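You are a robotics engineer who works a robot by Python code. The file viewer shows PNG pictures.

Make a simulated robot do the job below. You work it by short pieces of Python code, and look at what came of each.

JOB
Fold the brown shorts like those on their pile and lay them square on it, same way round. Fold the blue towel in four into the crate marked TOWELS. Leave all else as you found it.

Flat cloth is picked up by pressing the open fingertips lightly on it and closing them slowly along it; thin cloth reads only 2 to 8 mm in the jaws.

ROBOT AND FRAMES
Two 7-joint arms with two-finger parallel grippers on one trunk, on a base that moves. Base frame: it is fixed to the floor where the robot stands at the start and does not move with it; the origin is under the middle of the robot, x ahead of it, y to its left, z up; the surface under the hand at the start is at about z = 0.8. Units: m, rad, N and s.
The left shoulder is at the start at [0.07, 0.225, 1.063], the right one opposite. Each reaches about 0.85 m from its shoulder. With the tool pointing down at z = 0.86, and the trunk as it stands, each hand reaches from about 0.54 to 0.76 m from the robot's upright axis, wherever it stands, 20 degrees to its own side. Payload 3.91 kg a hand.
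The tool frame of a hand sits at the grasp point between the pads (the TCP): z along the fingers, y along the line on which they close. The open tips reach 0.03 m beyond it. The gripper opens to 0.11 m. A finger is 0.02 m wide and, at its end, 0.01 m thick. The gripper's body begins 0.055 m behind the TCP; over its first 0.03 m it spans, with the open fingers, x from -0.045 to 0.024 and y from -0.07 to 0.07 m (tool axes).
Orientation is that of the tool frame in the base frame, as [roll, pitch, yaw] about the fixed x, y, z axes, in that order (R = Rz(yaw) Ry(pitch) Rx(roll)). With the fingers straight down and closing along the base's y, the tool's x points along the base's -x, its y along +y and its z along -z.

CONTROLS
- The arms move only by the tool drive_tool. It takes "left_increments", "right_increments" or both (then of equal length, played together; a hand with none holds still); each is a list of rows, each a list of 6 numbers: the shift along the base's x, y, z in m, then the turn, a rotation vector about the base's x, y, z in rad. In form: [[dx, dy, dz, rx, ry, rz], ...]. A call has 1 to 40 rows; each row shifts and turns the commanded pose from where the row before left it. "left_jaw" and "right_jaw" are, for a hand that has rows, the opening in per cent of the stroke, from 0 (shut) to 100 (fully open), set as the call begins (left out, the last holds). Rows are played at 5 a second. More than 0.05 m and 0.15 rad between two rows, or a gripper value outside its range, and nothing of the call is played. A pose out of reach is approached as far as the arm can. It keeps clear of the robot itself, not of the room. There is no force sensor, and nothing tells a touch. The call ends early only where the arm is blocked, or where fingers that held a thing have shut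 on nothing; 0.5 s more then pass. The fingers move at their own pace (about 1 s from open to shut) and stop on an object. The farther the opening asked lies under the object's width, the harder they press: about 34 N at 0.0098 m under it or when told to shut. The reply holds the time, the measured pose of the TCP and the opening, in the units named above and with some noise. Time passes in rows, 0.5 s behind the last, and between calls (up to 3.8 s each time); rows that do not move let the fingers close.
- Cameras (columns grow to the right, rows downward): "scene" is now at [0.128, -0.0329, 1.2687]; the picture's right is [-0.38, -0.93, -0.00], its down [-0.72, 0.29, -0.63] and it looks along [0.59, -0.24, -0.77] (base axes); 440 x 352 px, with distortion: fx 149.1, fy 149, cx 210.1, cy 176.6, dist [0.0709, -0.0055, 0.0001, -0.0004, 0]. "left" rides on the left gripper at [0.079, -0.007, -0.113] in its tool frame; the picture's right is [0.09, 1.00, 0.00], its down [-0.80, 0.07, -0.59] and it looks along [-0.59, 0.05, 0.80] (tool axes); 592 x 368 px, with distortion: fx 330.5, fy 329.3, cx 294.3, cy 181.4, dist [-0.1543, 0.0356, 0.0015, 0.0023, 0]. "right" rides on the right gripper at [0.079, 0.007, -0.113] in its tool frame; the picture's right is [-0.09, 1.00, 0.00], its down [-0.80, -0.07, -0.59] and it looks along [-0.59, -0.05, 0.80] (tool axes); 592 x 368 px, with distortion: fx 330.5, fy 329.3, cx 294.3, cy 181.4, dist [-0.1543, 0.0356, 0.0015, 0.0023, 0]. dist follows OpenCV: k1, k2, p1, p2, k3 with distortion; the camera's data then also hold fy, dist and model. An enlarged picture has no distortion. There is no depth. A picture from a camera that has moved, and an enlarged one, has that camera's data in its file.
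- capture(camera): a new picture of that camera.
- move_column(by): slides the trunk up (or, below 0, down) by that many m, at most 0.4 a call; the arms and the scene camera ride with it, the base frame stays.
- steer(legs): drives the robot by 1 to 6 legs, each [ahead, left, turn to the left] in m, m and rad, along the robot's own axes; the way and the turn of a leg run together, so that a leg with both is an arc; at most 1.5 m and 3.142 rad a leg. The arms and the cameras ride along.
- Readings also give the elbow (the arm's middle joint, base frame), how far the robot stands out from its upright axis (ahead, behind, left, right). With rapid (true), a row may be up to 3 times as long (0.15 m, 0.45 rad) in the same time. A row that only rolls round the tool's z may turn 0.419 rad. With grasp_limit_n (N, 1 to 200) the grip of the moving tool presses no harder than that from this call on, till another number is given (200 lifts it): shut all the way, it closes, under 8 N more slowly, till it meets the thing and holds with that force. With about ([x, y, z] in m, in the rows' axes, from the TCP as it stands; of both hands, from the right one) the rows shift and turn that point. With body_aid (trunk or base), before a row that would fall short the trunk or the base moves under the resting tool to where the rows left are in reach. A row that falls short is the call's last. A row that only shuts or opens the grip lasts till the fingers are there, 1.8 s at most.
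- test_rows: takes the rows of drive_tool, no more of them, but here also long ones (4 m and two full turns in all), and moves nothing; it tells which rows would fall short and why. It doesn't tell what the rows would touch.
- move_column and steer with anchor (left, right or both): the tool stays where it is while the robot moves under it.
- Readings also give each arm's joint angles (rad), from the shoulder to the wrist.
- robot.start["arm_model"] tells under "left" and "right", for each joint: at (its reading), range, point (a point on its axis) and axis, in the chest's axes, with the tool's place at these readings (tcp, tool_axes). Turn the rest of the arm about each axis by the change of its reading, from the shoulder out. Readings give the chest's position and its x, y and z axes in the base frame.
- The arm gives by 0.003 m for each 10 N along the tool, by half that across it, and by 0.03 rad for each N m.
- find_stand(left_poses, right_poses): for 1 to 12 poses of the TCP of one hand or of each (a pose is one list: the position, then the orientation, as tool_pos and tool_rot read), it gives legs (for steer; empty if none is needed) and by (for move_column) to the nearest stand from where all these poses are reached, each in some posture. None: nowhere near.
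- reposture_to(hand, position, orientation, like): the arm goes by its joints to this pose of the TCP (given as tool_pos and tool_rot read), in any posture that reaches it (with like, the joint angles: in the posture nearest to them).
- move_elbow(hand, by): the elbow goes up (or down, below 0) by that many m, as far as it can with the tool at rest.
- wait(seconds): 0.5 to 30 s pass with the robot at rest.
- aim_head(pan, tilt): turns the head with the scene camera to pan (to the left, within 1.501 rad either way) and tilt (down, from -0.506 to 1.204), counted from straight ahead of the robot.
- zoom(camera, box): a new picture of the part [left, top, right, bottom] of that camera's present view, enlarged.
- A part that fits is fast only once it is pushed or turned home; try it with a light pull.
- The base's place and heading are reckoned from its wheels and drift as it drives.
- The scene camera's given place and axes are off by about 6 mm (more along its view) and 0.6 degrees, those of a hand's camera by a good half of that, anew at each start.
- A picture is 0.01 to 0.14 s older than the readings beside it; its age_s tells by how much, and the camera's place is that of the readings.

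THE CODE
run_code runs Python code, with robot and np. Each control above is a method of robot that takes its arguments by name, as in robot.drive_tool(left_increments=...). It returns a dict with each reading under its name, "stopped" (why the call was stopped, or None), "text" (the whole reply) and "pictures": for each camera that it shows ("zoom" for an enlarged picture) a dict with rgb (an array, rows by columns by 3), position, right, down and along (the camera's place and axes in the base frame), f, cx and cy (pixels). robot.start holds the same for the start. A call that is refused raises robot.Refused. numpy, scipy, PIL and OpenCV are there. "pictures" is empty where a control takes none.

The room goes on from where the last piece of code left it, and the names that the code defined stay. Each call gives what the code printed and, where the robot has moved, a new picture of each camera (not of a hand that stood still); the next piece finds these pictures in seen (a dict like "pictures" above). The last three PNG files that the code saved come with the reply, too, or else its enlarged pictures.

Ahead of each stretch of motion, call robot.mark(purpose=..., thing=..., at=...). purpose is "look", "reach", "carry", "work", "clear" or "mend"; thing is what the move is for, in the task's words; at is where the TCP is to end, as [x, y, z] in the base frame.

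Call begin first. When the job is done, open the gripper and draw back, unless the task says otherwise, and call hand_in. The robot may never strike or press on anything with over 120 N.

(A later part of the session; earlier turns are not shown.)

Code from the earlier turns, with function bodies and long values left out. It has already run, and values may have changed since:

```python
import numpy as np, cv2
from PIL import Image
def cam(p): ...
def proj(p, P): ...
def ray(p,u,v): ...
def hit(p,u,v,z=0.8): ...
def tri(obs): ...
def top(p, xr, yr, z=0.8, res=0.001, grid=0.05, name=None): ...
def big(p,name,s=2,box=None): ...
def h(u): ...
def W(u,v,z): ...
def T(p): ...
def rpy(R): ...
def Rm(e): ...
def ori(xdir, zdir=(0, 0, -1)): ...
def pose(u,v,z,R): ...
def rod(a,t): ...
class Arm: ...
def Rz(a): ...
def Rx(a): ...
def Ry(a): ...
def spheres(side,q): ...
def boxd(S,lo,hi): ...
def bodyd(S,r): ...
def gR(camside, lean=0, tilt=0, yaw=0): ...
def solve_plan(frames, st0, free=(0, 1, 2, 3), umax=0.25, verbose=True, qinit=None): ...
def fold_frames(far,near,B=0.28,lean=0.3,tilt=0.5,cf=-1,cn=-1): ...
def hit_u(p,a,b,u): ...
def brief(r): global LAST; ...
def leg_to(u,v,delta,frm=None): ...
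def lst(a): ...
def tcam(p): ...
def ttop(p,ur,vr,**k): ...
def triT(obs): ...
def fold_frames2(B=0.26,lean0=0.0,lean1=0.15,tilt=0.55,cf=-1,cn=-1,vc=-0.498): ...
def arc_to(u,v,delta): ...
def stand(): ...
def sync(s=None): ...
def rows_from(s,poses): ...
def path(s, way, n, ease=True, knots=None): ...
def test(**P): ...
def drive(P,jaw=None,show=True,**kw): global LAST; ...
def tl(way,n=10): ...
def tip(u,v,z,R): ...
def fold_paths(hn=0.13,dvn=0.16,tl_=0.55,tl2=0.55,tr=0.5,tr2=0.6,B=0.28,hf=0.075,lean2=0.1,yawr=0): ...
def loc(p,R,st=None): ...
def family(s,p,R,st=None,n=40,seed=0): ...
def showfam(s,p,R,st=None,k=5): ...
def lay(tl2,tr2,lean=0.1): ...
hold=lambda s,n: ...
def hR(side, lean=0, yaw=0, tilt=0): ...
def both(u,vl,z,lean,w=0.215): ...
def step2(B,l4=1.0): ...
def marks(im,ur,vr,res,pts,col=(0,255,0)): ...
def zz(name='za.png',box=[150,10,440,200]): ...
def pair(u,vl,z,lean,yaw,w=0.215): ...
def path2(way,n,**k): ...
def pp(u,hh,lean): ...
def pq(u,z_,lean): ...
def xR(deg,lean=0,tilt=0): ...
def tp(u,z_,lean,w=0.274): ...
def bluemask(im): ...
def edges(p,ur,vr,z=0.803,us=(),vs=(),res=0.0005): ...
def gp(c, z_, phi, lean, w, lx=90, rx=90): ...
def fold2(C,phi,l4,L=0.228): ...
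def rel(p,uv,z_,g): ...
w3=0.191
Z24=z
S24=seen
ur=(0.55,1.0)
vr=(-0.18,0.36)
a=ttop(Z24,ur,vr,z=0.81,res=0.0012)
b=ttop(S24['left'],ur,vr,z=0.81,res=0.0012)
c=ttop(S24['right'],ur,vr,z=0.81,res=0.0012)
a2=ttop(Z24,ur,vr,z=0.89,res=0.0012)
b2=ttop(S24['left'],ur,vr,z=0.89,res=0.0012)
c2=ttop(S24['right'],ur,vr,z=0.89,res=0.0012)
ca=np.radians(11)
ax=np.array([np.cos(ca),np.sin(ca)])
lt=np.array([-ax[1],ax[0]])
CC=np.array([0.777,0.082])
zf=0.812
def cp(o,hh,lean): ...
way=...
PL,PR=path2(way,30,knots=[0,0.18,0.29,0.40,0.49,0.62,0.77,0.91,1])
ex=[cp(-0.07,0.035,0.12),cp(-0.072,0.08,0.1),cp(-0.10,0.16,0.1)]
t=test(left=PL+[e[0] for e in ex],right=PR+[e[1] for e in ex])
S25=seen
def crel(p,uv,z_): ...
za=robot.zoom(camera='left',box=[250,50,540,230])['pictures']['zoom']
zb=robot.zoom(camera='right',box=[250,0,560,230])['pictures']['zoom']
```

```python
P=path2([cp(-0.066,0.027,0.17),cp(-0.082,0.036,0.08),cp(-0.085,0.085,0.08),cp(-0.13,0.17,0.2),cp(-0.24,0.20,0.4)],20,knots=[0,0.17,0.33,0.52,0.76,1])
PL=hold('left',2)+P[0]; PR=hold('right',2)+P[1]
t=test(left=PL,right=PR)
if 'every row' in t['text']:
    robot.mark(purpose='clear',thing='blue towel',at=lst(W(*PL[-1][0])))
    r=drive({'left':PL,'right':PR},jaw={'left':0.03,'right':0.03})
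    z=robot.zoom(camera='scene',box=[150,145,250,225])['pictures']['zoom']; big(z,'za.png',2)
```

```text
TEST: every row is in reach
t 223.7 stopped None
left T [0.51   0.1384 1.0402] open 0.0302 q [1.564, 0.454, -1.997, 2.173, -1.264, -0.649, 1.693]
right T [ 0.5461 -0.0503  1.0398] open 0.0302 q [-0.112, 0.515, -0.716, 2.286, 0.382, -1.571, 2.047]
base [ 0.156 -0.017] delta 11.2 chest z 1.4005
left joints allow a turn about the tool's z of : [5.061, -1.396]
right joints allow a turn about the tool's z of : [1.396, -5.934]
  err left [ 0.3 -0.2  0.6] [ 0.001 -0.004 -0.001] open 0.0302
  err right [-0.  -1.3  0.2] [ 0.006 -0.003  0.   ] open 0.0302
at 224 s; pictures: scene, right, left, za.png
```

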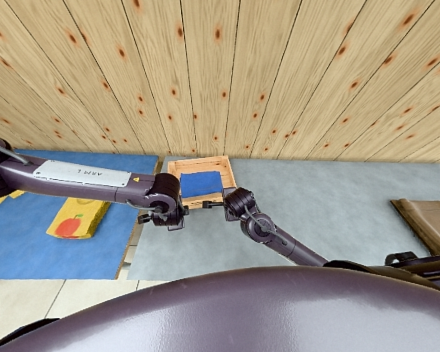

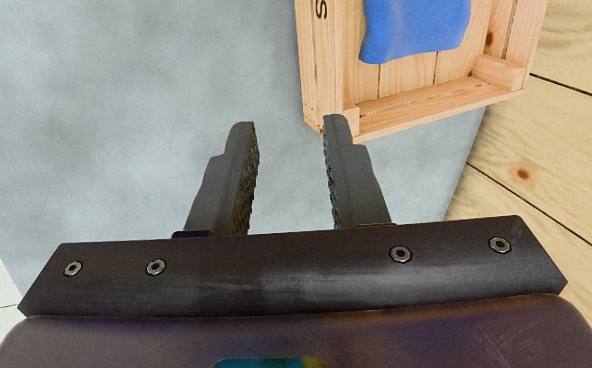

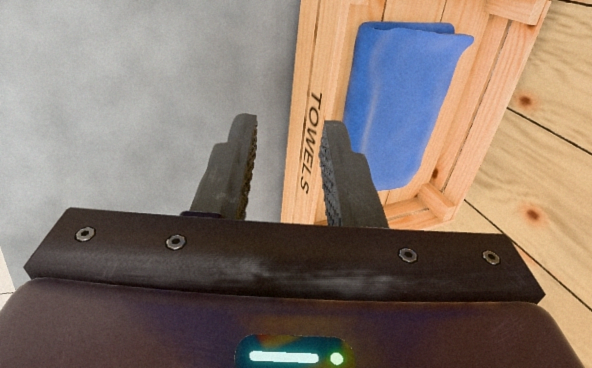

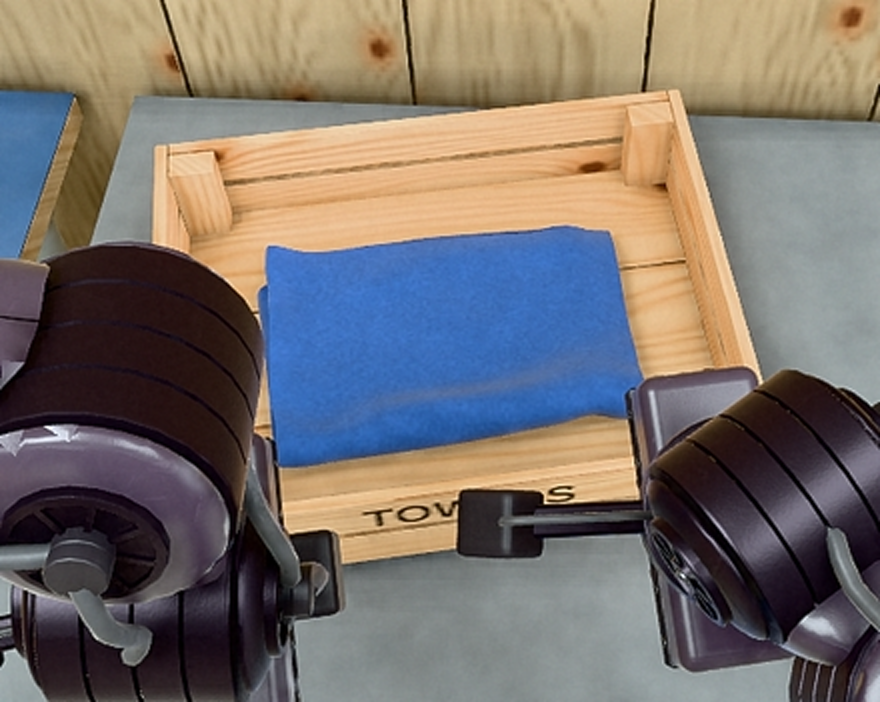

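```python
S26=seen; Z26=z
za=robot.zoom(camera='left',box=[320,5,500,200])['pictures']['zoom']; big(za,'za.png',2)
zb=robot.zoom(camera='right',box=[340,0,490,90])['pictures']['zoom']; big(zb,'zb.png',1.5)
for nm,ob in (('top far-left',[(Z26,h(268),h(246)),(S26['left'],473,38)]),('lower far-left',[(Z26,h(260),h(288)),(S26['left'],453,25)]),('near-left',[(Z26,h(281),h(466)),(S26['left'],360,24)]),('far-right',[(Z26,h(609),h(232)),(S26['right'],459,46)])):
    X,e=tri(ob); X=T(X); q=X[:2]-CC; print(nm,round(q@ax,3),round(q@lt,3),round(X[2],3),np.round(e,4))
print('near-right',crel(S26['right'],(361,60),0.825))
zc=robot.zoom(camera='scene',box=[375,185,440,250])['pictures']['zoom']; big(zc,'zc.png',1.5)
```

```text
top far-left 0.1 0.117 0.828 [0.0003 0.0003]
lower far-left 0.08 0.127 0.805 [0.0006 0.0006]
near-left -0.062 0.119 0.793 [0.0004 0.0004]
far-right 0.093 -0.133 0.808 [0.0032 0.0032]
near-right [-0.0801 -0.119 ]
at 224 s; pictures: za.png, zb.png, zc.png
```

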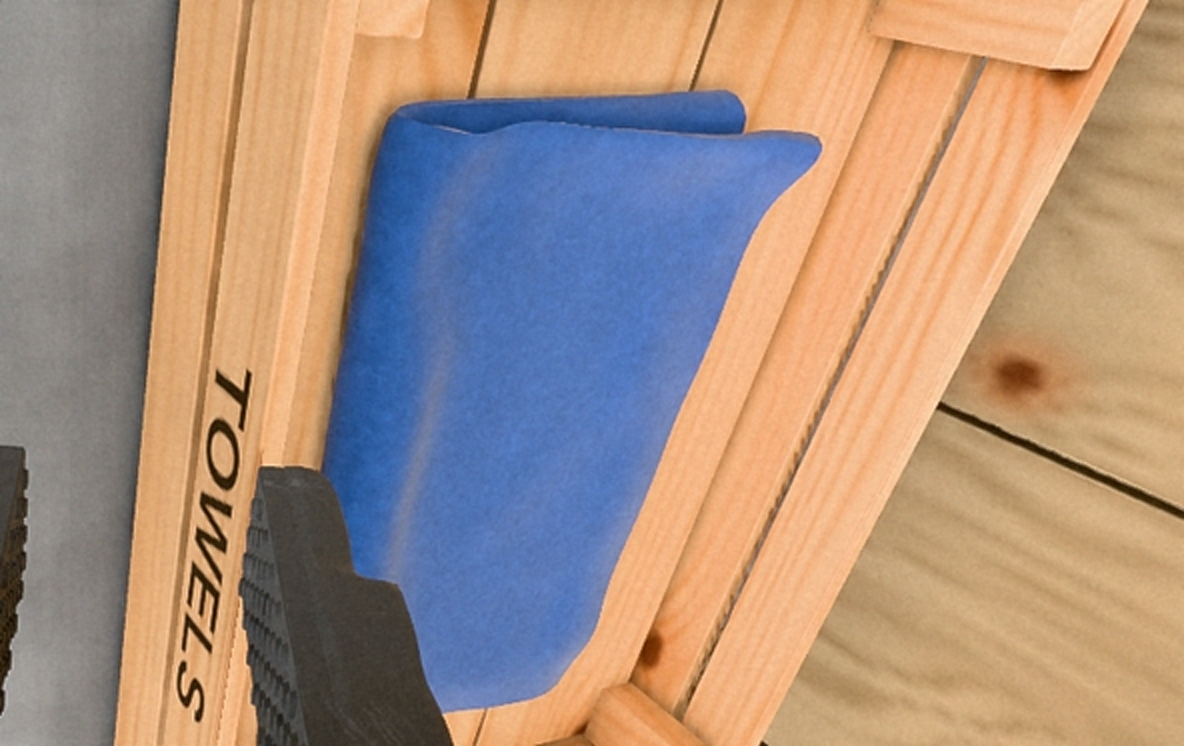

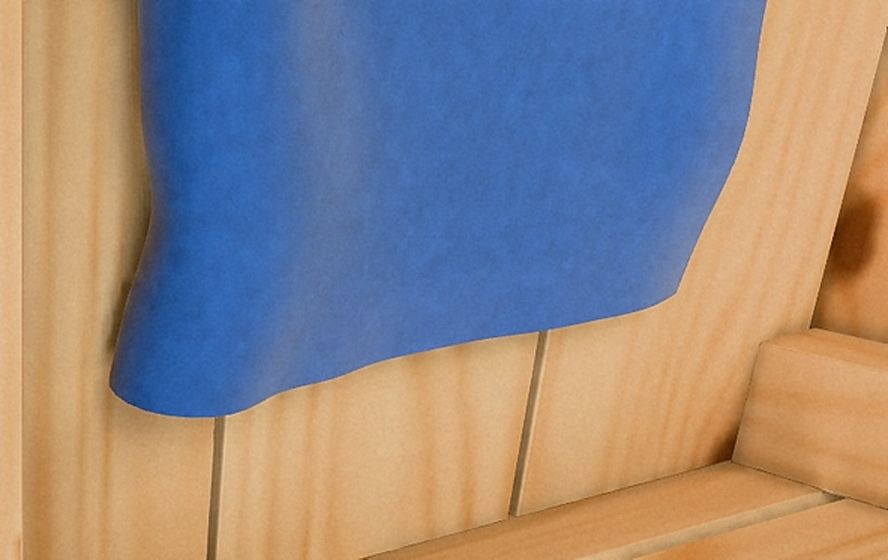

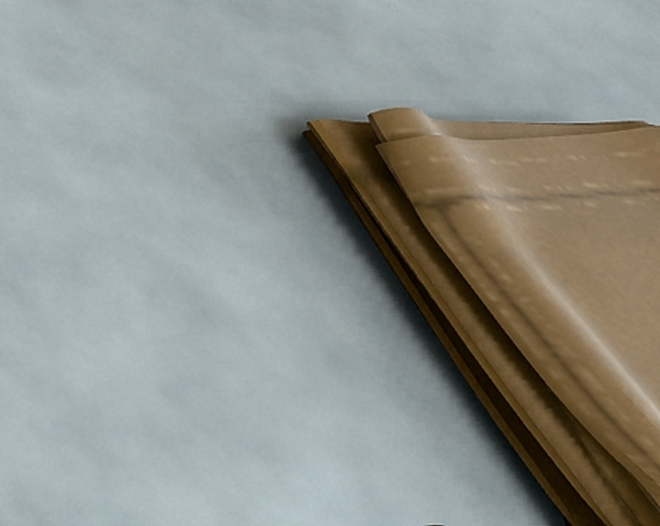

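```python
P=path2([gp(CC-0.28*ax+0.011*lt,zf+0.20,101,0.35,0.24)],5)
t=test(left=P[0],right=P[1])
if 'every row' in t['text']:
    robot.mark(purpose='clear',thing='blue towel',at=lst(W(*P[0][-1][0])))
    r=drive({'left':P[0],'right':P[1]},jaw={'left':0.11,'right':0.11})
    z=robot.zoom(camera='scene',box=[150,145,250,225])['pictures']['zoom']; big(z,'za.png',1.5)
```

```text
TEST: every row is in reach
t 226.1 stopped None
left T [0.4671 0.1544 1.0408] open 0.1099 q [1.621, 0.503, -2.084, 2.302, -1.229, -0.632, 1.752]
right T [ 0.5128 -0.0807  1.0402] open 0.1099 q [-0.26, 0.574, -0.658, 2.389, 0.435, -1.576, 1.981]
base [ 0.156 -0.017] delta 11.2 chest z 1.4013
left joints allow a turn about the tool's z of : [4.887, -1.222]
right joints allow a turn about the tool's z of : [1.222, -5.76]
  err left [ 0.  -0.8  0.6] [ 0.    -0.001 -0.003] open 0.1099
  err right [-0.1 -0.3  0. ] [0.002 0.001 0.002] open 0.1099
at 226 s; pictures: scene, right, left, za.png
```

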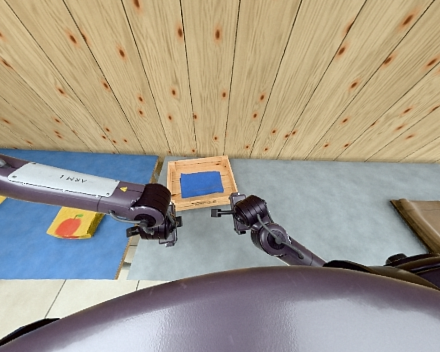

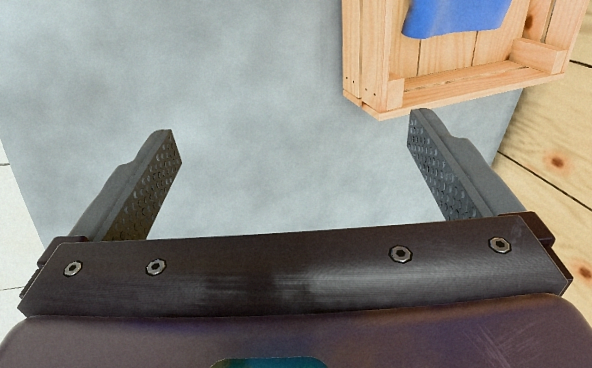

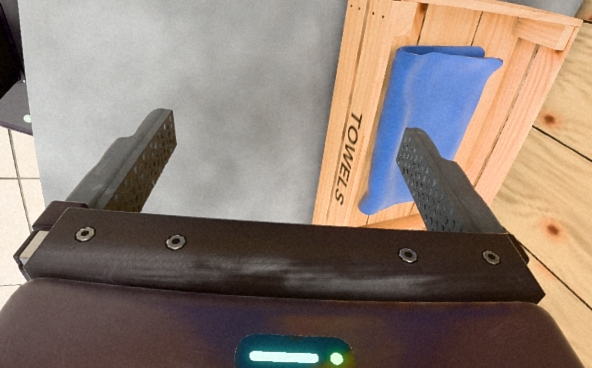

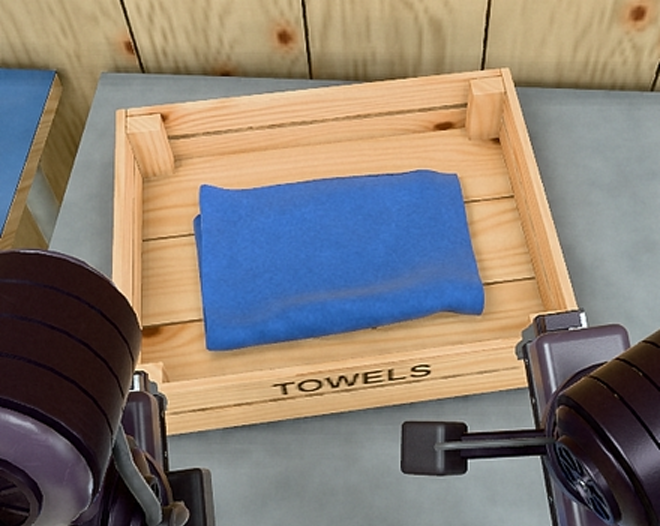

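Request:
hand_in()

```text
Handed in.
```

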